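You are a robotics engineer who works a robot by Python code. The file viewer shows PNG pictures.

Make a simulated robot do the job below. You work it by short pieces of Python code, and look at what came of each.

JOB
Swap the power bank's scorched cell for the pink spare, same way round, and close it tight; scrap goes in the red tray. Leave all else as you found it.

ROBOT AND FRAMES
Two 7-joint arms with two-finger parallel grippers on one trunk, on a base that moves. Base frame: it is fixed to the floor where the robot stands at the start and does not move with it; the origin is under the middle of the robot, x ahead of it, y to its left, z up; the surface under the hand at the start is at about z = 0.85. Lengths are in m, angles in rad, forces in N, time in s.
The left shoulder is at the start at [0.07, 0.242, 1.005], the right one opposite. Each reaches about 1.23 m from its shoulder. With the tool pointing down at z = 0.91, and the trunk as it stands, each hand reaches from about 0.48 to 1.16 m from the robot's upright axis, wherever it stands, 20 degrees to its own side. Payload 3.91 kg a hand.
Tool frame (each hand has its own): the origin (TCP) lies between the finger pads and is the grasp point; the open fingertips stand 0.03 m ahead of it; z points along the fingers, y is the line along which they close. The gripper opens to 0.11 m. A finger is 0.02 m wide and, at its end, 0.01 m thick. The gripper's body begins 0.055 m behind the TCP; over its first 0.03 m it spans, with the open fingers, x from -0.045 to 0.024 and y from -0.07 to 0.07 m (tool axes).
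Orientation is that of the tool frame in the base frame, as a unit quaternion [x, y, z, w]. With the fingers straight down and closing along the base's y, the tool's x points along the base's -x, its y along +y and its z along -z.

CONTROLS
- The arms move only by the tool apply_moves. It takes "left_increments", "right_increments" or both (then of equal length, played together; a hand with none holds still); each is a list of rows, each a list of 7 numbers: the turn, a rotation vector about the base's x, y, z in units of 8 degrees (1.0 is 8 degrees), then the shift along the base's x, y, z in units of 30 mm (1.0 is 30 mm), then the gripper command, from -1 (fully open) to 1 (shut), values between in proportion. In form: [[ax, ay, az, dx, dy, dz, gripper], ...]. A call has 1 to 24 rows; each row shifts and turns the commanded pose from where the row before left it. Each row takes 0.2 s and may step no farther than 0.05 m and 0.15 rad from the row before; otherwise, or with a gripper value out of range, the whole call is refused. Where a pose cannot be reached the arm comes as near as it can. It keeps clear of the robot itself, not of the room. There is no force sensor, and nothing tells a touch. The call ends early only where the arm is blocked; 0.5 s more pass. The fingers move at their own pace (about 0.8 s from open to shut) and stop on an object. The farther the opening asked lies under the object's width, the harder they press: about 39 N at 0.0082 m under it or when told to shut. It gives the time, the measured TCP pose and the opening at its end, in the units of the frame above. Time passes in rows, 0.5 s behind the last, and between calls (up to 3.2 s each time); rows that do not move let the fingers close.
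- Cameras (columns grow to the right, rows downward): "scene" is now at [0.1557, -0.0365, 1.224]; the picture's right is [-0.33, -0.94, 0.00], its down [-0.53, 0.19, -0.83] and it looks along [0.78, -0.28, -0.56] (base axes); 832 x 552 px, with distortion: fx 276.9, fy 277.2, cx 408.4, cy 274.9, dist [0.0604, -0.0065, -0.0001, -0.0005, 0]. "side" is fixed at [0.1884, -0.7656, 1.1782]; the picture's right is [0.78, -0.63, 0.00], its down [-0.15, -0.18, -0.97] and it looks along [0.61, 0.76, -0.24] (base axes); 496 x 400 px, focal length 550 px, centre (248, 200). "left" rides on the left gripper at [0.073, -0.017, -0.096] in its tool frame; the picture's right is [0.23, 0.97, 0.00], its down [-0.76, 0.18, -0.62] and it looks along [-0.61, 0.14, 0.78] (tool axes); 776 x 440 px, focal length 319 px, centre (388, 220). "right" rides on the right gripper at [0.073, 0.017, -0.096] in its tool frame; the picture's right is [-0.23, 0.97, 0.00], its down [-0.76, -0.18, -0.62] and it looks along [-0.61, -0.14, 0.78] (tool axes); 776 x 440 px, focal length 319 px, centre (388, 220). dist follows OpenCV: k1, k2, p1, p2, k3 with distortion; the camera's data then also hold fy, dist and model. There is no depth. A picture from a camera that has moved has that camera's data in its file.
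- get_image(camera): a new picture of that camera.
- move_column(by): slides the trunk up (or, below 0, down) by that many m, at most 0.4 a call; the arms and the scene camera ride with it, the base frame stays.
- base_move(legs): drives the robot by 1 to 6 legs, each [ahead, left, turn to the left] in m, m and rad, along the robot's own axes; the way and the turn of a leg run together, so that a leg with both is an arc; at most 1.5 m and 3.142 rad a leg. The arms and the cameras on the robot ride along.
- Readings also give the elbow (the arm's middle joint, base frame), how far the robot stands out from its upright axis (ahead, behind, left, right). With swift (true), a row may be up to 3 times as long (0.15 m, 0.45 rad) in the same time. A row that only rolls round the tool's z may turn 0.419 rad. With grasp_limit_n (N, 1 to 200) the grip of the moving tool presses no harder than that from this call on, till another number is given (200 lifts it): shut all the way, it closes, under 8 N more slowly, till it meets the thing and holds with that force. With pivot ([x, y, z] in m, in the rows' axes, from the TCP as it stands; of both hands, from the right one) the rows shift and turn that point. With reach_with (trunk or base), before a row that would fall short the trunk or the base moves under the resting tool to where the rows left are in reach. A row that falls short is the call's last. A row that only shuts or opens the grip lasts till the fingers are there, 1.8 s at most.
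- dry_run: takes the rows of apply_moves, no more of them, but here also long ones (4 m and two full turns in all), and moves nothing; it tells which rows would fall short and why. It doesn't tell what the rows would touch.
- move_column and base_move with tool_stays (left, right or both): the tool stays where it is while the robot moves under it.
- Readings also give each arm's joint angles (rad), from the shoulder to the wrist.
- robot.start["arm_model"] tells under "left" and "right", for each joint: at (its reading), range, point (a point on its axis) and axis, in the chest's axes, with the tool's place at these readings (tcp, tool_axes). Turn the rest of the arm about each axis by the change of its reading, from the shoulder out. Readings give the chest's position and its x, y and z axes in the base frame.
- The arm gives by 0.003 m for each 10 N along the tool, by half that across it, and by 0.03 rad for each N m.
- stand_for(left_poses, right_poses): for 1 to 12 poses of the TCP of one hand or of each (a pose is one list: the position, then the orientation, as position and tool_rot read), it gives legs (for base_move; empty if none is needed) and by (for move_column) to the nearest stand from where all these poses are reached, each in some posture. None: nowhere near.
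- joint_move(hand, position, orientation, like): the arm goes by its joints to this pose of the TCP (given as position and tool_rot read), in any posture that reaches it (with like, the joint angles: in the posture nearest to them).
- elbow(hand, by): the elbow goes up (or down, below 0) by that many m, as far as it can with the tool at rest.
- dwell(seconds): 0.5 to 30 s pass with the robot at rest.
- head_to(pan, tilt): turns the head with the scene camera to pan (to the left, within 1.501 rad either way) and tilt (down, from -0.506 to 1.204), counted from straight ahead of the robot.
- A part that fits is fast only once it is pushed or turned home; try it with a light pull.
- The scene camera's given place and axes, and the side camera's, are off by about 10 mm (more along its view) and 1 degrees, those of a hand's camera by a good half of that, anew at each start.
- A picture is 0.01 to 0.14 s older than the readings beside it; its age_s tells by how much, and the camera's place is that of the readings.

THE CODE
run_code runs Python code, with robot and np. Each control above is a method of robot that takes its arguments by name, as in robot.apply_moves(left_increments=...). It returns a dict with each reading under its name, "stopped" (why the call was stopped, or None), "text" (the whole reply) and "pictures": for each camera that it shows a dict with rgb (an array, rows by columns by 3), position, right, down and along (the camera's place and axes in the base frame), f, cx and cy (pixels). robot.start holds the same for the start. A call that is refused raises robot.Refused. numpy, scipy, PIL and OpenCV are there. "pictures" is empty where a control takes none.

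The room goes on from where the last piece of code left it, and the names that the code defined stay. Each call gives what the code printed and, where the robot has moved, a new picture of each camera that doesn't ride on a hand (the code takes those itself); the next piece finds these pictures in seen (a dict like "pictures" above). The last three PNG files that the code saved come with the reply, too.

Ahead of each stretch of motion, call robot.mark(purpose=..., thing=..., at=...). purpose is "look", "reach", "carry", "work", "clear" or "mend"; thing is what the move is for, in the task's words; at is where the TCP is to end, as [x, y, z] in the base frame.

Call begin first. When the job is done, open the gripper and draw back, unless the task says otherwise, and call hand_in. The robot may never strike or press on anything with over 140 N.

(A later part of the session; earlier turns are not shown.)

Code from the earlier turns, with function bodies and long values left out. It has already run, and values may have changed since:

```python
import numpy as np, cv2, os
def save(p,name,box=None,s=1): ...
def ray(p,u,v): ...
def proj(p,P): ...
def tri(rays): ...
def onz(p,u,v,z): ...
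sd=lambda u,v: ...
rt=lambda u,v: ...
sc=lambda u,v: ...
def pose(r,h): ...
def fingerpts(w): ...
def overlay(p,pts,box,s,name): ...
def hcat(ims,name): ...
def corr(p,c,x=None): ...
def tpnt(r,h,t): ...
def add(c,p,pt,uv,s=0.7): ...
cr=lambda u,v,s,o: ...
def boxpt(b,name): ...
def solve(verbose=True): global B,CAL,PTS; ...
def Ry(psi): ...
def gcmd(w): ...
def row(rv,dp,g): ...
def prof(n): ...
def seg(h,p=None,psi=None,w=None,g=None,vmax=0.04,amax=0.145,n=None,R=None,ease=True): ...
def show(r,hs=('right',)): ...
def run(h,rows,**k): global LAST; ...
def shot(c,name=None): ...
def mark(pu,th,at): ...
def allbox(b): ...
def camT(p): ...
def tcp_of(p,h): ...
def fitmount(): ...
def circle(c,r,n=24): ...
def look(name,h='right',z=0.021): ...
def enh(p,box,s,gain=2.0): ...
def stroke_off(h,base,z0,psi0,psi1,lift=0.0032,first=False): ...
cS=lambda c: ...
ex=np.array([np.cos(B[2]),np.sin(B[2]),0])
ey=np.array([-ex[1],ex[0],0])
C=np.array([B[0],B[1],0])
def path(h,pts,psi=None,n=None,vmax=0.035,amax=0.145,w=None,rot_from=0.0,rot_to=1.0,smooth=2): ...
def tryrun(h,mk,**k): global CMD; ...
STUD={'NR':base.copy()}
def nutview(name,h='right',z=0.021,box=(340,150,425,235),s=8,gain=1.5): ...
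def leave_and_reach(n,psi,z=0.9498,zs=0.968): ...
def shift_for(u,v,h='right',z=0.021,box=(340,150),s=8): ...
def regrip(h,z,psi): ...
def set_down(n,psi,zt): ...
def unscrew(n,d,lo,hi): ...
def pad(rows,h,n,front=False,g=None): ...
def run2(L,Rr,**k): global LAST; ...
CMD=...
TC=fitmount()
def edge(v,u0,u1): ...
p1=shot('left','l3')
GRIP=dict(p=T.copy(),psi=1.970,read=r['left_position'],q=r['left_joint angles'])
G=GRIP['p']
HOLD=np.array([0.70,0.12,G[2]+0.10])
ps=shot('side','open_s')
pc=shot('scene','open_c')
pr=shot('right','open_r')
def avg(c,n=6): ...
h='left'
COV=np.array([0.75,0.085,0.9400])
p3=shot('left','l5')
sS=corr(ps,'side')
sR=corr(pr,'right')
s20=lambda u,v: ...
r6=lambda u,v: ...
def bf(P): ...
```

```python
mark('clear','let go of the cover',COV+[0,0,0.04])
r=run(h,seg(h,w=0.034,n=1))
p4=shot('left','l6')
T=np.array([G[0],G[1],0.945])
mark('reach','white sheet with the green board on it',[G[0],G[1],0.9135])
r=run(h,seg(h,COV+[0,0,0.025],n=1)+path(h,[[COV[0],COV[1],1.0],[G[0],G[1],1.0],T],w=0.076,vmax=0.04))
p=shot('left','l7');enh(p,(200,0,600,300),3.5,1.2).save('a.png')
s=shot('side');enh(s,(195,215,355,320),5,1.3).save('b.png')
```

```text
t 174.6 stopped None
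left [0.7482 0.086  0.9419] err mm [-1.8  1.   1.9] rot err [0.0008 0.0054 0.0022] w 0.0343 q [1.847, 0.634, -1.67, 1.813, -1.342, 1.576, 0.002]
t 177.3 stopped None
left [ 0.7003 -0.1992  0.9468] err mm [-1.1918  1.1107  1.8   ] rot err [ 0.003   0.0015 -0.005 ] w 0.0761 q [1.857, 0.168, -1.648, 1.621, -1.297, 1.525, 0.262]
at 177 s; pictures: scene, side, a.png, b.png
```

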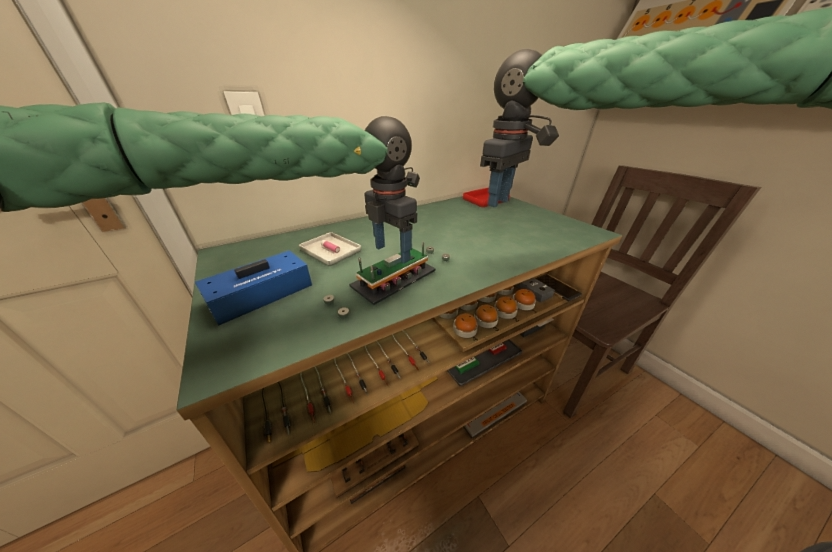

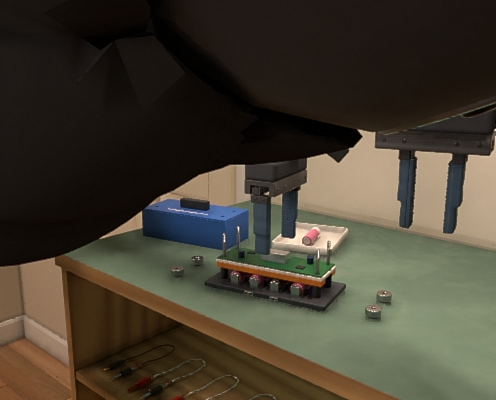

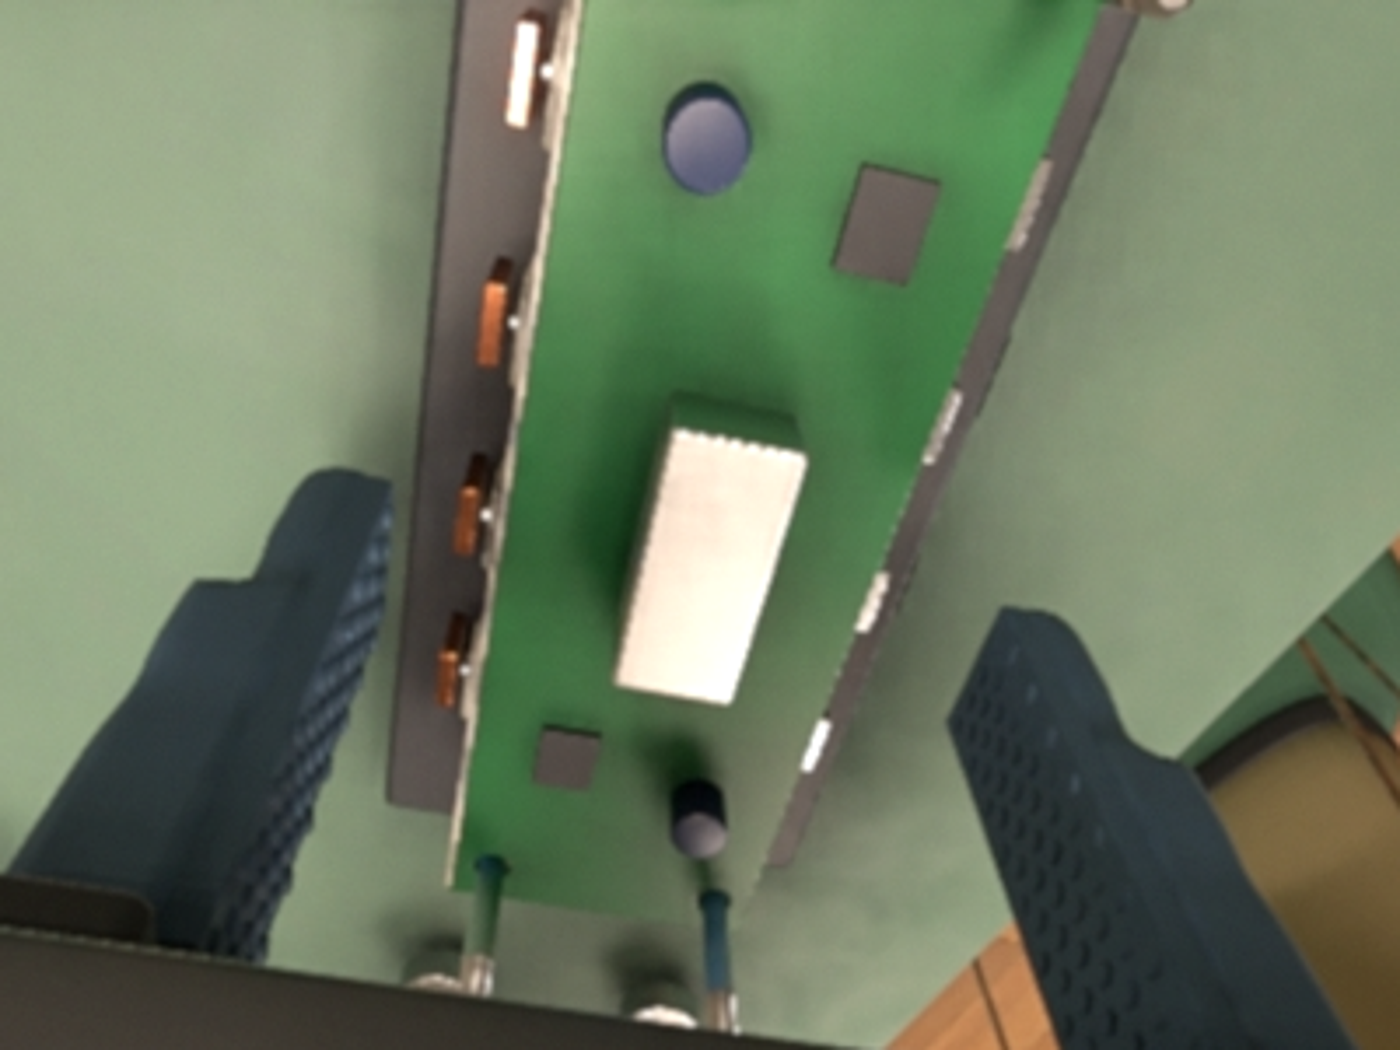

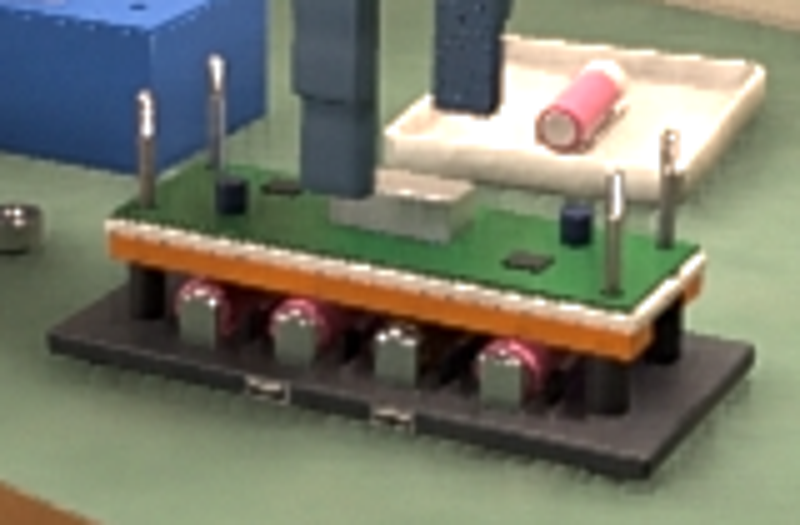

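```python
c35=lambda u,v:cr(u,v,3.5,(200,0))
zt=0.9468-0.8925
for nme,uv in[('far e',(586,0)),('far e',(521,420)),('far corner',(455,886)),('near e',(1098,0)),('near e',(940,420)),('near corner',(745,915)),('hole FL',(491,864)),('hole NL',(715,900))]:
    print(nme,onz(TC['left'],*c35(*uv),zt))
for uv in[(570,0),(446,882)]:print('sheet',onz(TC['left'],*c35(*uv),zt+0.002))
print(np.array([onz(TC['left'],*c35(*uv),0.9468-0.9061) for uv in[(676,428),(808,455),(731,704),(615,684)]]))
for uv in[(460,0),(387,803),(1138,15),(790,867)]:print('base',onz(TC['left'],*c35(*uv),0.9468-0.859))
for uv in[(521,70),(492,325),(466,522),(447,678),(1030,205),(942,428),(873,602),(816,745)]:print('tab',onz(TC['left'],*c35(*uv),0.9468-0.875))
```

```text
far e [ 0.0596 -0.0259  0.0543]
far e [ 0.0107 -0.026   0.0543]
far corner [-0.0804 -0.0252  0.0543]
near e [0.072  0.0298 0.0543]
near e [0.0232 0.0304 0.0543]
near corner [-0.0764  0.03    0.0543]
hole FL [-0.0733 -0.0193  0.0543]
hole NL [-0.0737  0.0233  0.0543]
sheet [ 0.059  -0.0277  0.0563]
sheet [-0.0817 -0.027   0.0563]
[[ 0.0194 -0.0064  0.0407]
 [ 0.0196  0.0109  0.0407]
 [-0.0201  0.0113  0.0407]
 [-0.0203 -0.0063  0.0407]]
base [ 0.0533 -0.0435  0.0878]
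base [-0.0924 -0.0429  0.0878]
base [0.0719 0.0473 0.0878]
base [-0.0921  0.0473  0.0878]
tab [ 0.0492 -0.0332  0.0718]
tab [ 0.0168 -0.0327  0.0718]
tab [-0.0151 -0.0328  0.0718]
tab [-0.0462 -0.0327  0.0718]
tab [0.0487 0.0373 0.0718]
tab [0.0165 0.0372 0.0718]
tab [-0.015   0.0371  0.0718]
tab [-0.0466  0.0369  0.0718]
at 177 s; pictures: none, as the robot has not moved
```

```python
d=CMD[h]['R'].apply([0,0.002,0]);d[2]=0
T=CMD[h]['p']+d;T[2]=0.9135
r=run(h,seg(h,T,psi=1.974,n=4))
p=shot('left','l8');s=shot('side','l8s')
P,R=pose(r,'left')
tips=[P+R.apply([x,y,0.03]) for x in(-.01,.01) for y in(0.038,0.048)]
edgep=[C-0.0293*ex+e*ey+[0,0,z] for e in(-0.02,0.02) for z in(0.886,0.890)]
hcat([enh(p,(200,0,600,300),2,1.2),overlay(corr(s,'side'),tips+edgep,(240,250,290,300),14,None)],'a.png')
```

```text
t 178.3 stopped None
left [ 0.6973 -0.2002  0.916 ] err mm [-2.349   0.8881  2.5   ] rot err [0.003  0.0015 0.001 ] w 0.0761 q [1.829, 0.166, -1.669, 1.639, -1.326, 1.497, 0.284]
at 178 s; pictures: scene, side, a.png
```

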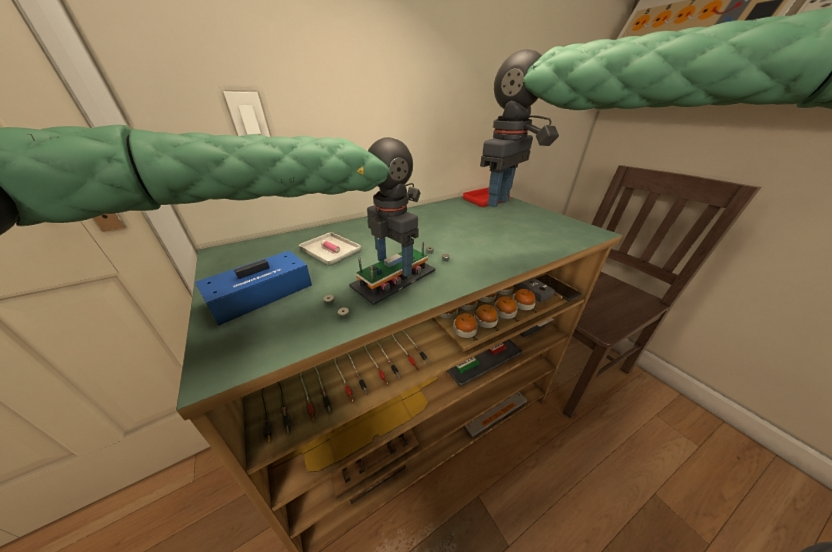

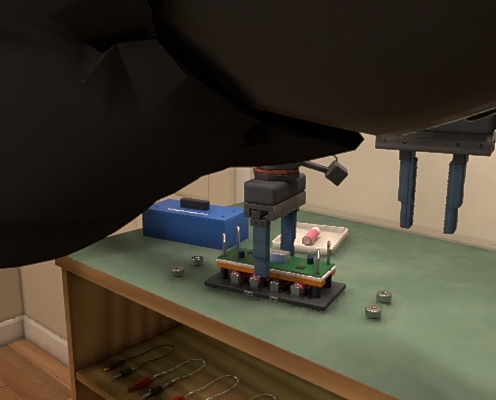

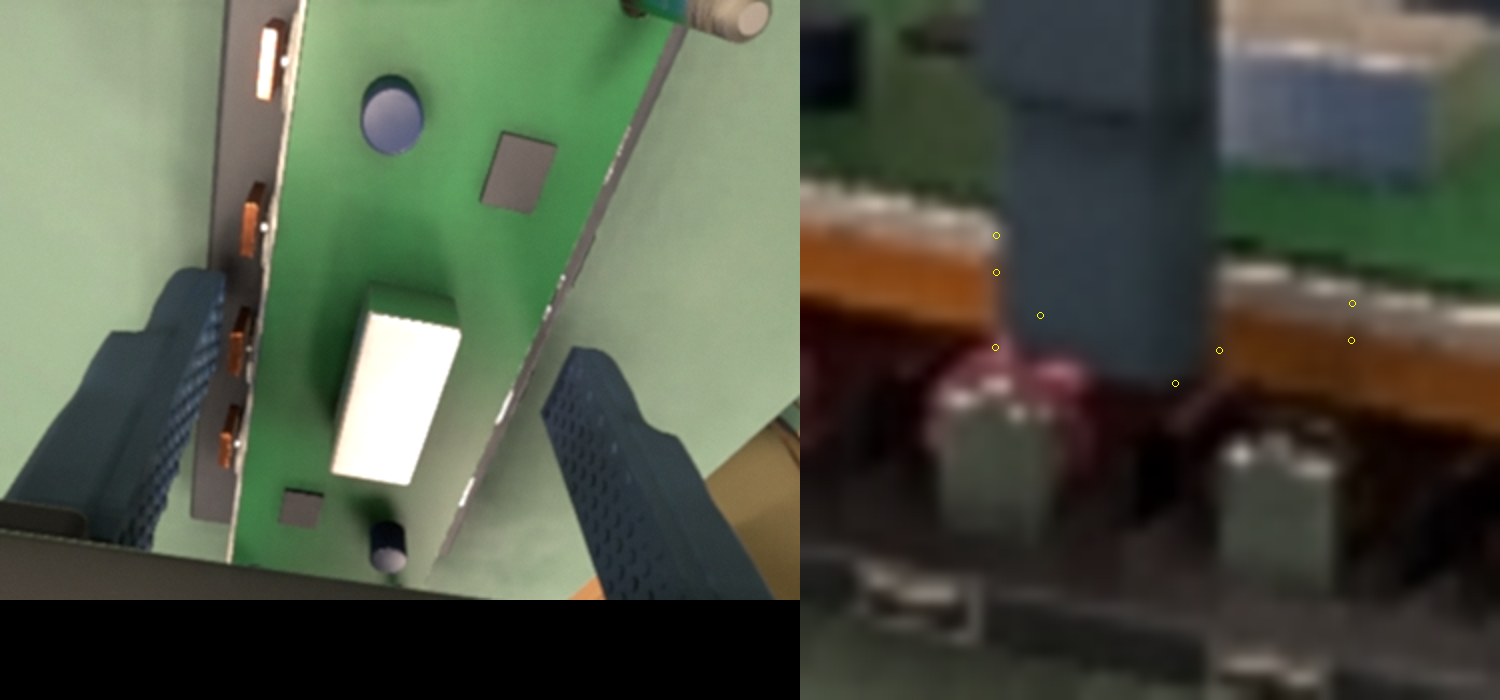

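```python
c2=lambda u,v:cr(u,v,2,(200,0))
pts=np.array([onz(TC['left'],*c2(*uv),0.0095) for uv in[(371,311),(461,329),(410,484),(331,471)]]);print(pts,pts.mean(0))
dy=pts.mean(0)[1]
assert abs(dy)<0.0012
mark('carry','white sheet with the green board, up off the studs',T+[0,0,0.06])
r=run(h,seg(h,g=1.0,n=1),grasp_limit_n=14)
SH=dict(p=T.copy(),psi=1.974,read=r['left_position'],q=r['left_joint angles'])
pa=shot('left','sh0');sa=shot('side','sh0s');ra=shot('right','sh0r')
r=run(h,seg(h,T+[0,0,0.012],n=4))
pb=shot('left','sh1');sb=shot('side')
hcat([enh(k,(200,0,600,300),1.8,1.2) for k in(pa,pb)],'a.png')
hcat([enh(k,(195,215,355,320),4.6,1.3) for k in(sa,sb)],'b.png')
```

```text
[[ 0.0185 -0.0097  0.0095]
 [ 0.0185  0.0074  0.0095]
 [-0.0212  0.0079  0.0095]
 [-0.0212 -0.01    0.0095]] [-0.0014 -0.0011  0.0095]
t 180.4 stopped None
left [ 0.6981 -0.2009  0.9152] err mm [-1.549   0.1881  1.7   ] rot err [0.0002 0.0009 0.001 ] w 0.0573 q [1.827, 0.166, -1.669, 1.637, -1.328, 1.496, 0.284]
t 181.6 stopped None
left [ 0.6983 -0.2003  0.9254] err mm [-1.349   0.7881 -0.1   ] rot err [ 0.0063 -0.0007 -0.0018] w 0.0573 q [1.838, 0.164, -1.66, 1.634, -1.319, 1.51, 0.281]
at 182 s; pictures: scene, side, a.png, b.png
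```

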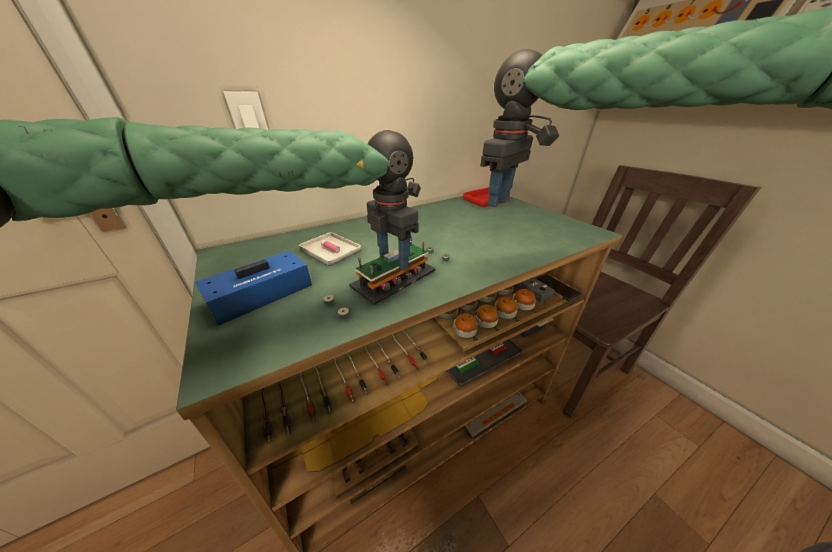

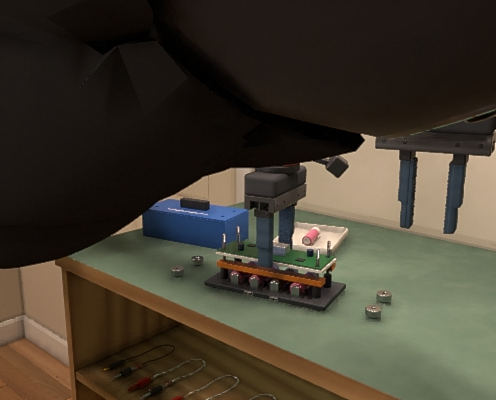

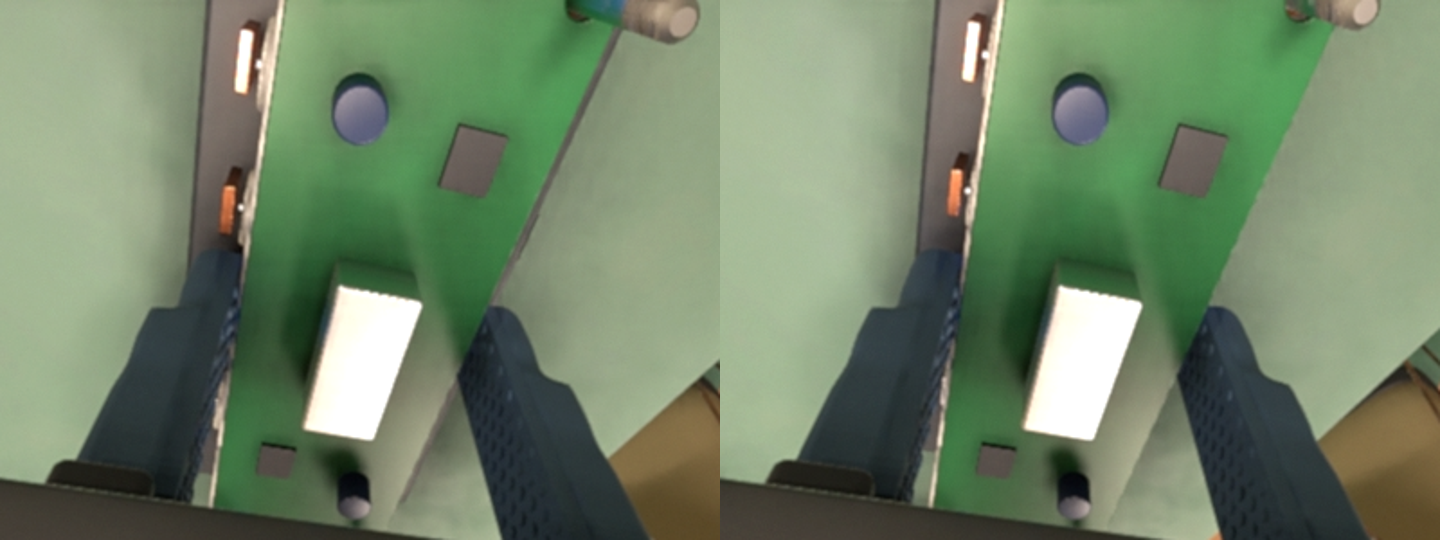

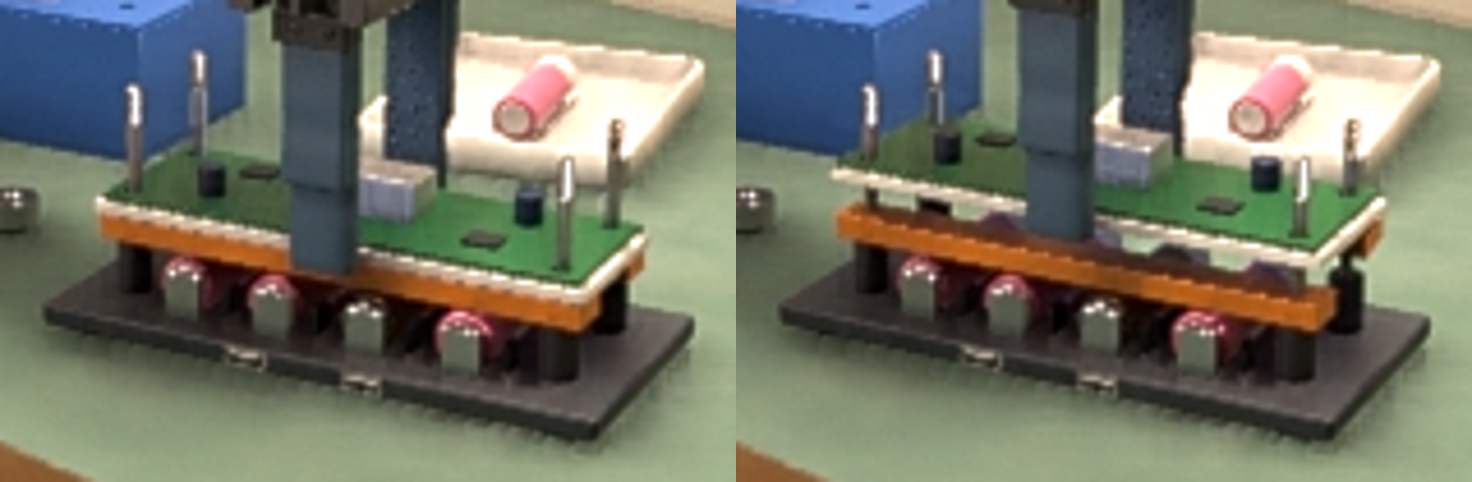

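```python
T2=T+0.001*ex
mark('mend','far orange bar that came up with the sheet',T2)
r=run(h,seg(h,T+[0,0,0.0003],n=3)+seg(h,T2+[0,0,0.0003],n=1))
pa=shot('left','sh2');sa=shot('side','sh2s')
SH=dict(p=T2.copy(),psi=1.974,read=r['left_position'],q=r['left_joint angles'])
mark('carry','white sheet with the green board, up off the studs',T2+[0,0,0.06])
r=run(h,seg(h,T2+[0,0,0.008],n=3))
pb=shot('left','sh3');sb=shot('side');rb=shot('right')
hcat([enh(k,(200,0,600,300),1.8,1.2) for k in(pa,pb)],'a.png')
hcat([enh(sb,(195,215,355,320),4.6,1.3),enh(rb,(535,70,776,245),3,1.3)],'b.png')
```

```text
t 182.6 stopped None
left [ 0.699  -0.1998  0.9161] err mm [-1.5677  0.8931  2.3   ] rot err [ 0.0063 -0.0007 -0.0018] w 0.0573 q [1.827, 0.164, -1.669, 1.635, -1.328, 1.501, 0.284]
t 183.4 stopped None
left [ 0.6981 -0.2003  0.9232] err mm [-2.4677  0.3931  1.7   ] rot err [ 0.0091 -0.0001 -0.0018] w 0.0573 q [1.834, 0.164, -1.662, 1.632, -1.321, 1.51, 0.281]
at 183 s; pictures: scene, side, a.png, b.png
```

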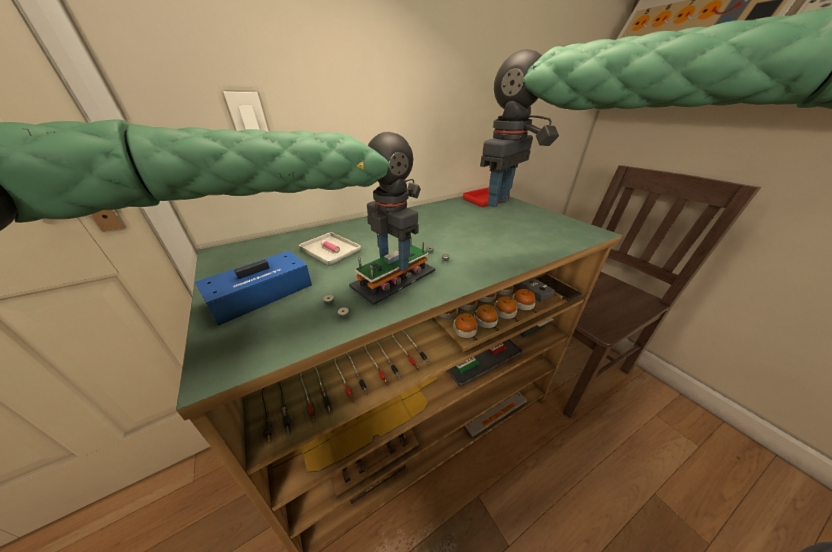

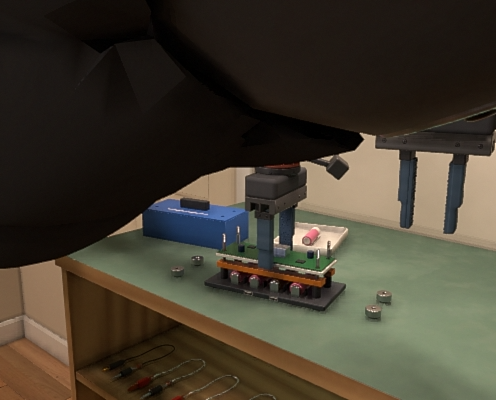

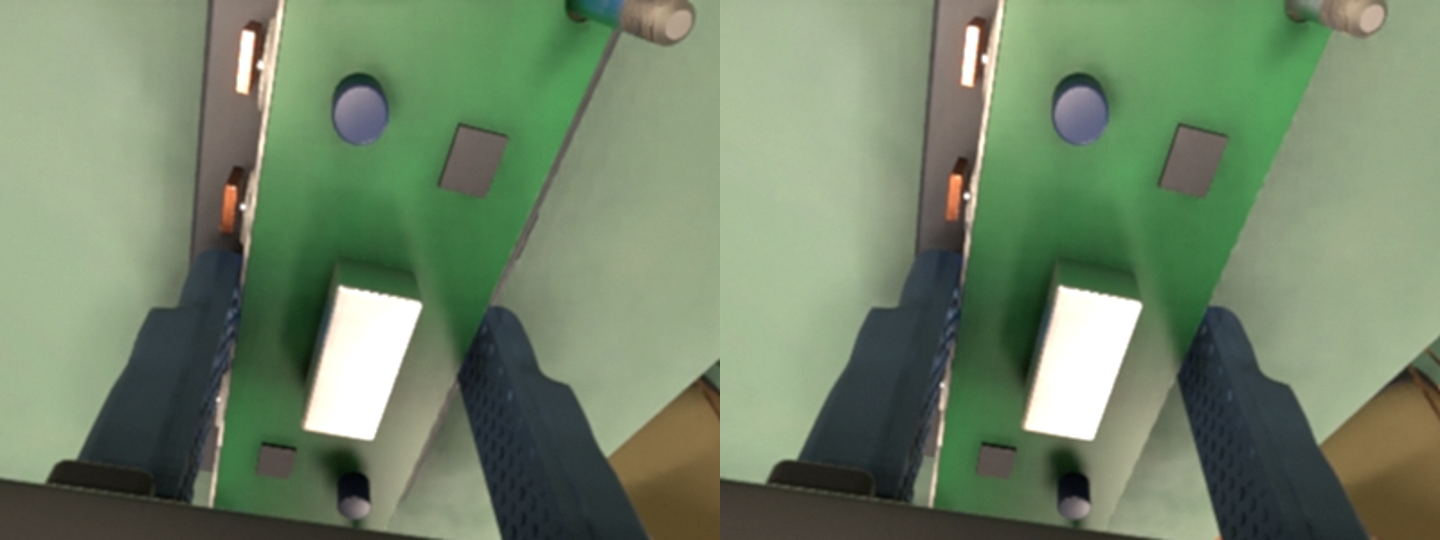

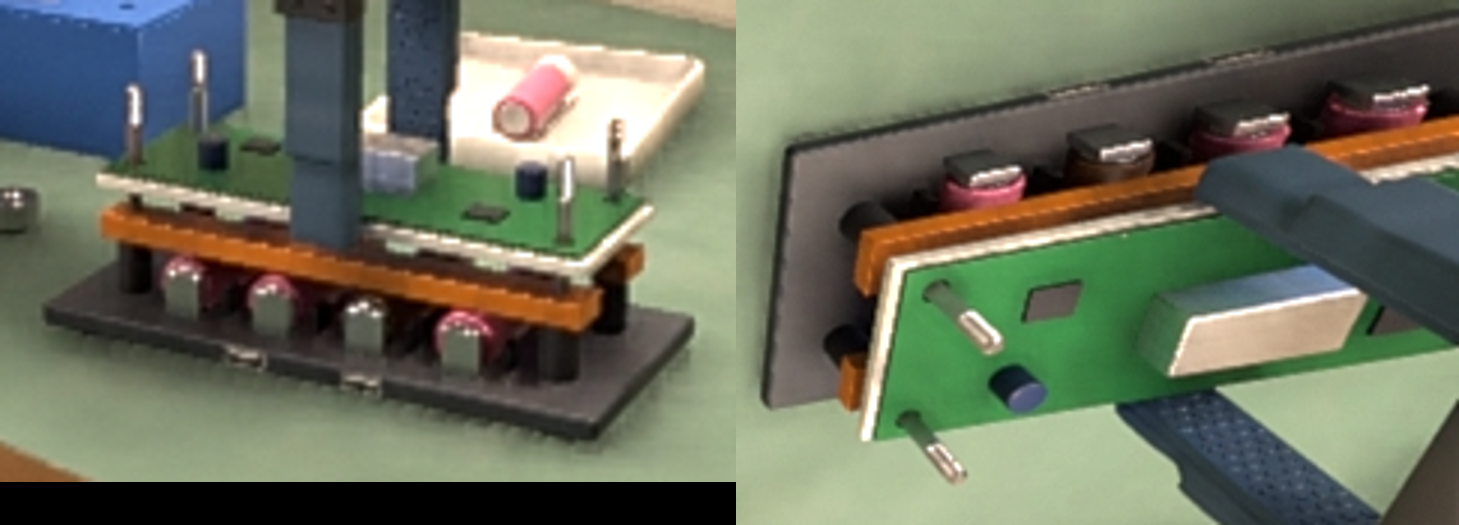

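```python
r=run(h,seg(h,T2+[0,0,0.036],n=5))
pa=shot('left','sh4');ra=shot('right','sh4r');print(r['left_position'])
HOLD=np.array([0.66,0.08,1.0])
mark('carry','white sheet with the green board, held aside',HOLD)
r=run(h,seg(h,T2+[0,0,0.055],n=3)+path(h,[T2+[0,0,0.08],T2+[0,0.04,0.085],HOLD],vmax=0.025))
pb=shot('left','sh5');ps=shot('side','bars_s');pr=shot('right','bars_r');pc=shot('scene','bars_c')
hcat([enh(k,(200,0,600,300),1.8,1.2) for k in(pa,pb)],'a.png')
enh(ps,(195,215,355,320),7,1.3).save('b.png');enh(pr,(535,70,776,245),5,1.3).save('c.png')
```

```text
t 184.7 stopped None
left [ 0.6988 -0.1998  0.9512] err mm [-1.7677  0.8931  1.7   ] rot err [ 0.0091 -0.0001 -0.0018] w 0.0573 q [1.868, 0.164, -1.648, 1.616, -1.286, 1.531, 0.269]
[0.6988, -0.1998, 0.9512]
t 188.6 stopped None
left [0.6577 0.0817 1.0006] err mm [-2.3  1.7  0.6] rot err [ 0.0063 -0.0007 -0.0018] w 0.0573 q [1.932, 0.681, -1.62, 1.99, -1.248, 1.621, 0.143]
at 189 s; pictures: scene, side, a.png, b.png, c.png
```

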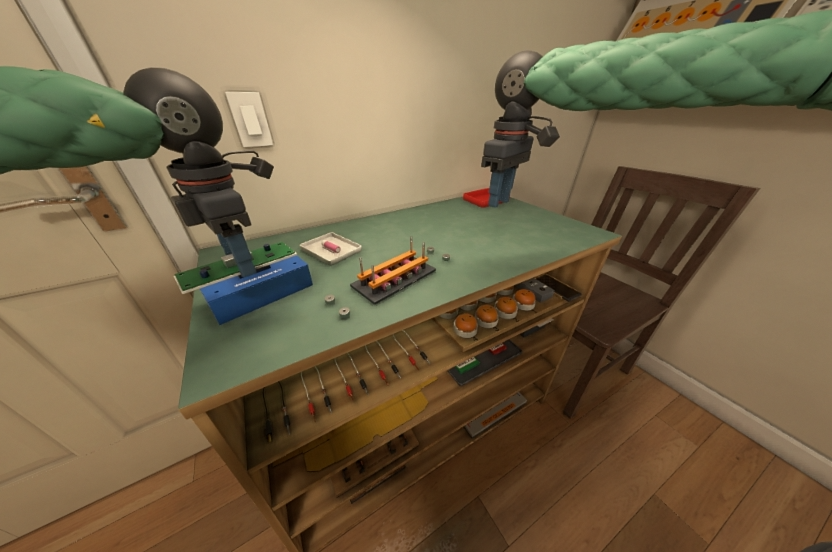

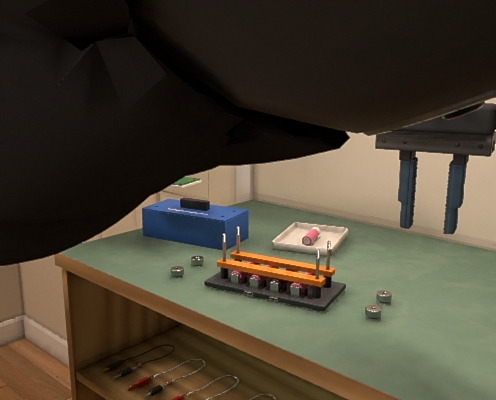

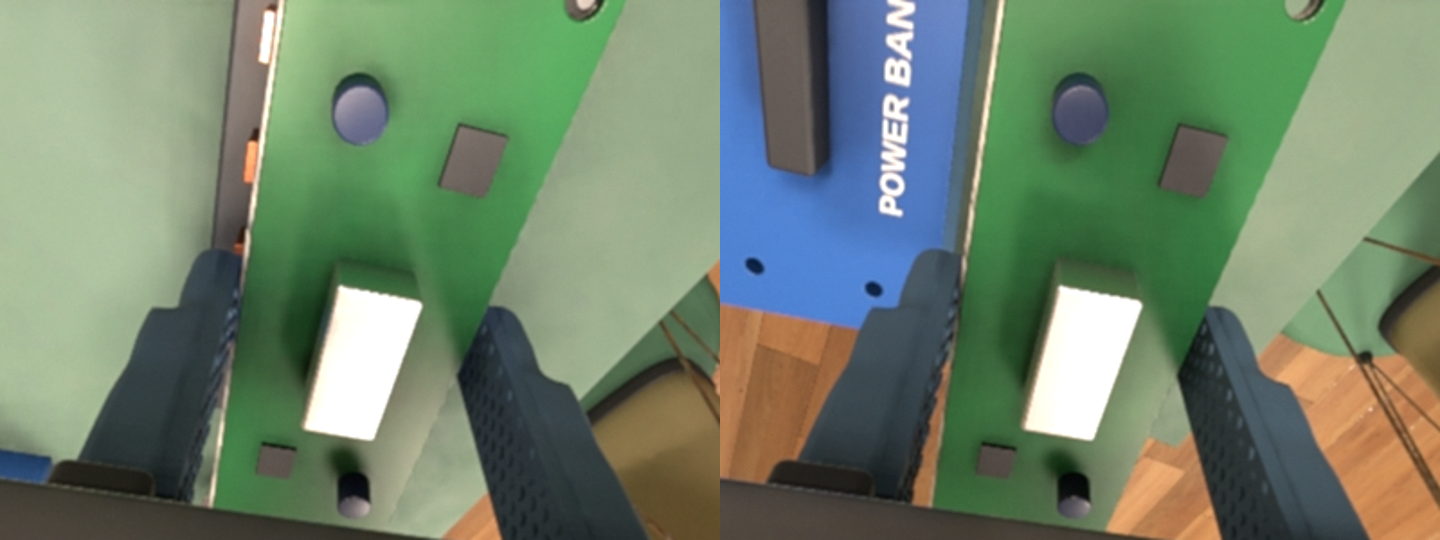

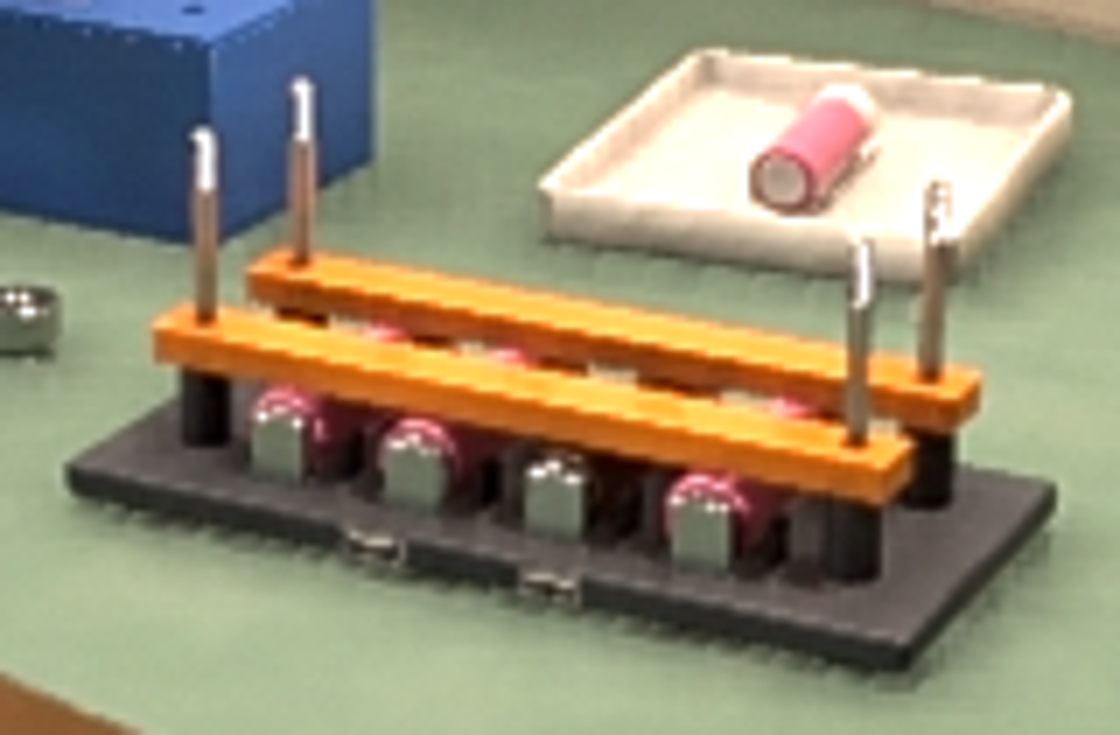

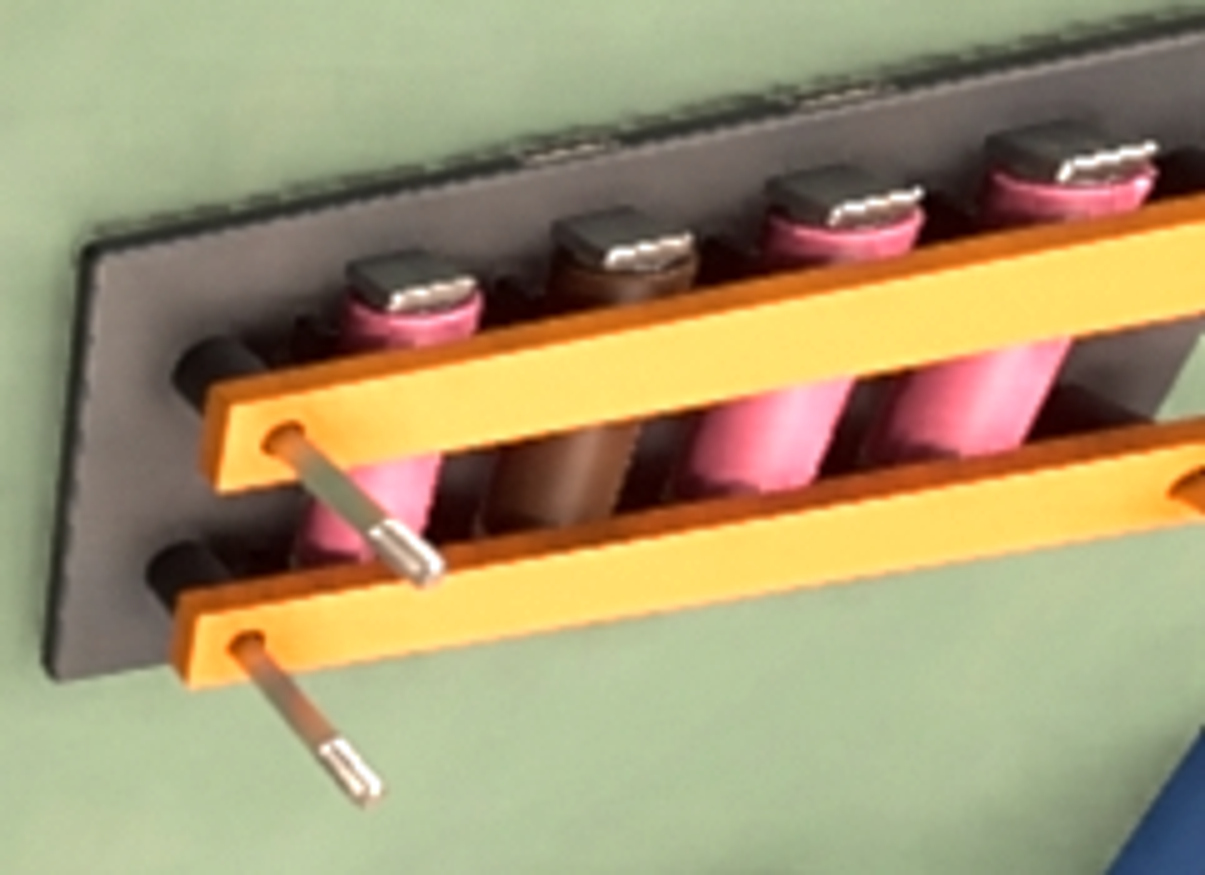

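```python
h='right'
BAR={'near':(STUD['NR']+STUD['NL'])/2,'far':(STUD['FR']+STUD['FL'])/2};print(BAR,STUD)
T=np.array([*BAR['near'],0.928])
mark('reach','near orange bar',[*BAR['near'],0.91])
r=run(h,path(h,[[T[0],T[1],1.01],T],psi=1.973,w=0.028,vmax=0.035,rot_to=0.9))
p=shot('right','b1')
def tview(p,h,pts,box,s,gain=1.2):
    q=dict(TC[h],rgb=np.clip(p['rgb'].astype(float)*gain,0,255).astype(np.uint8));return overlay(q,pts,box,s,None)
zt=r['right_position'][2]-0.886
tview(p,h,[[x,y,zt] for x in(-.082,-.04,0,.04,.06) for y in(-.008,.008)]+[[x,0,zt] for x in(-.074,.074)],(230,0,530,310),3.3).save('a.png')
```

```text
{'near': array([ 0.6807, -0.2086]), 'far': array([ 0.7183, -0.193 ])} {'NR': array([ 0.71  , -0.2765]), 'FR': array([ 0.7468, -0.2609]), 'FL': array([ 0.6897, -0.1251]), 'NL': array([ 0.6514, -0.1407])}
t 191.8 stopped None
right [ 0.6793 -0.2078  0.9295] err mm [-1.4158  0.8393  1.5   ] rot err [ 0.0039  0.0013 -0.0035] w 0.0284 q [-0.922, 2.325, 1.012, 2.032, 1.932, -1.333, -0.92]
at 192 s; pictures: scene, side, a.png
```

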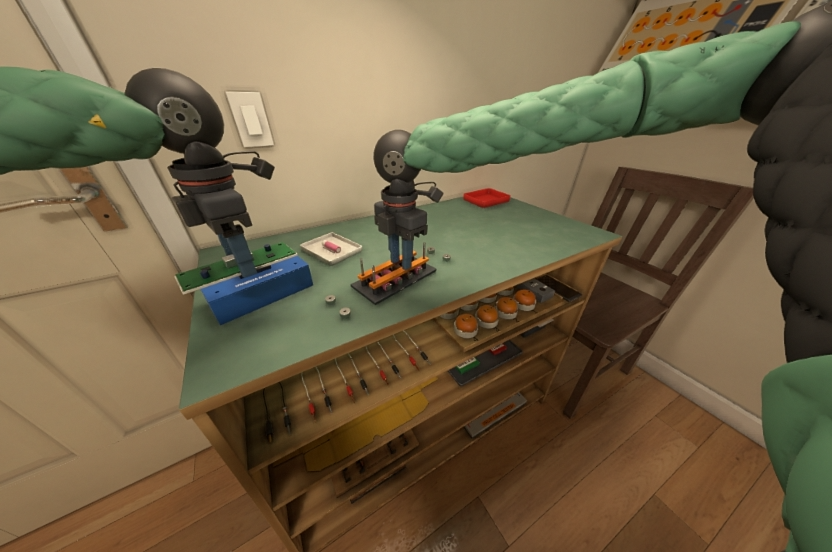

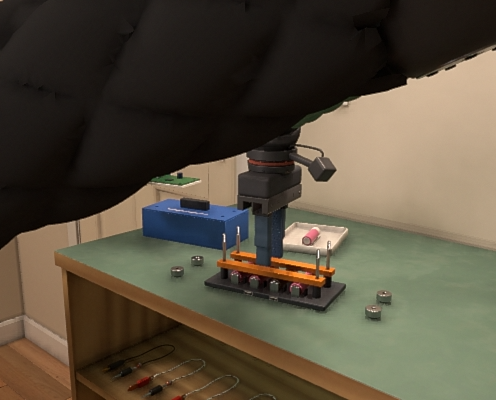

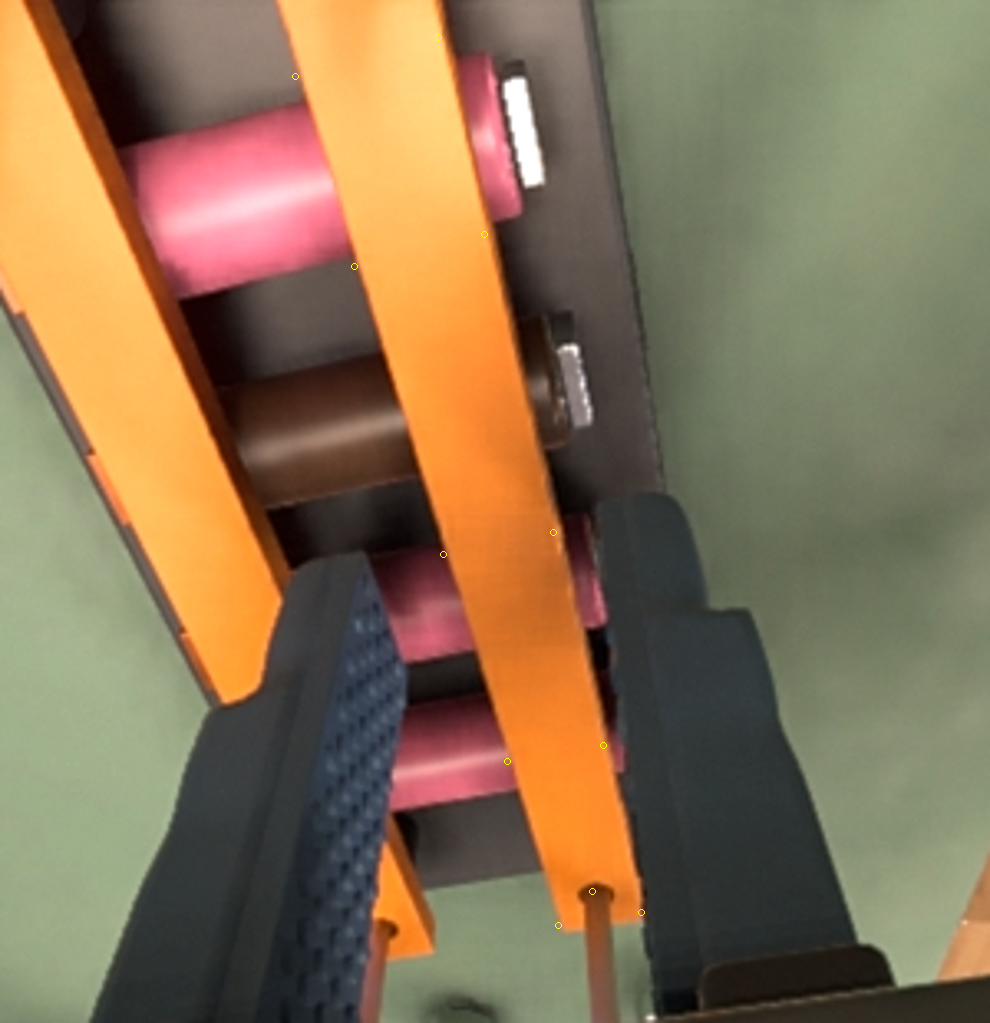

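```python
def samp(im,u,v):
    from scipy.ndimage import map_coordinates
    return np.stack([map_coordinates(im[:,:,k],[np.array(v)-.5,np.array(u)-.5],order=1) for k in range(3)],-1)
def baredges(p,zt,xs=np.linspace(-0.004,0.06,30),h='right'):
    im=p['rgb'].astype(float);out=[]
    for sg in(-1,1):
        E=[]
        for x in xs:
            ys=sg*np.linspace(0.003,0.0125,60);uv=np.array([proj(TC[h],[x,y,zt]) for y in ys])
            if uv[:,1].min()<1:continue
            c=samp(im,uv[:,0],uv[:,1]);o=np.minimum(c[:,0],1.6*c[:,1])-c[:,2]
            th=0.5*(o[:6].mean()+max(0,o[-6:].mean()));i=np.where(o<th)[0]
            if len(i):E.append((x,ys[i[0]]))
        E=np.array(E);f=np.polyfit(E[:,0],E[:,1],1);out.append(f);print(f,np.std(np.polyval(f,E[:,0])-E[:,1]),len(E))
    return np.mean(out,0)
f=baredges(p,zt);print(f,onz(TC[h],*cr(596,893,3.3,(230,0)),zt))
def grab_bar(k,f,dx=0):
    d=CMD[h]['R'].apply([dx,f[1],0]);d[2]=0
    T=CMD[h]['p']+d;T[2]=0.9088;psi=CMD[h]['psi']-f[0]
    r=run(h,seg(h,T,psi=psi,n=3))
    mark('carry',k+' orange bar, up off its studs',T+[0,0,0.065])
    r=run(h,seg(h,g=1.0,n=1),grasp_limit_n=25)
    BARG[k]=dict(p=T.copy(),psi=psi,read=r['right_position'],q=r['right_joint angles'])
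    pa=shot(h,k+'0');sa=shot('side',k+'0s')
    r=run(h,seg(h,T+[0,0,0.043],n=6))
    pb=shot(h,k+'1');sb=shot('side',k+'1s');BARG[k]['read1']=r['right_position']
    hcat([enh(q,(250,0,530,310),2.2,1.2) for q in(pa,pb)],'a.png')
    enh(sb,(195,205,355,320),5,1.3).save('b.png')
BARG={}
assert abs(f[0])<0.02 and abs(f[1])<0.002
grab_bar('near',f)
```

```text
[ 0.0015 -0.0077] 6.765335411237921e-05 30
[-0.0025  0.0089] 0.000162518030885739 30
[-0.0005  0.0006] [-0.0747  0.0006  0.0435]
t 192.9 stopped None
right [ 0.6795 -0.2077  0.91  ] err mm [-0.6331  1.1872  1.2   ] rot err [ 0.0045 -0.0015 -0.004 ] w 0.0284 q [-0.939, 2.328, 0.995, 2.04, 1.909, -1.304, -0.909]
t 194.2 stopped None
right [ 0.679  -0.2076  0.9103] err mm [-1.1331  1.2872  1.5   ] rot err [-0.0011 -0.0026 -0.0057] w 0.0149 q [-0.937, 2.332, 0.993, 2.04, 1.908, -1.307, -0.906]
t 195.8 stopped None
right [ 0.6778 -0.2085  0.9531] err mm [-2.3331  0.3872  1.3   ] rot err [-0.0005  0.0018 -0.004 ] w 0.0149 q [-0.895, 2.328, 1.023, 2.021, 1.963, -1.363, -0.929]
at 196 s; pictures: scene, side, a.png, b.png
```

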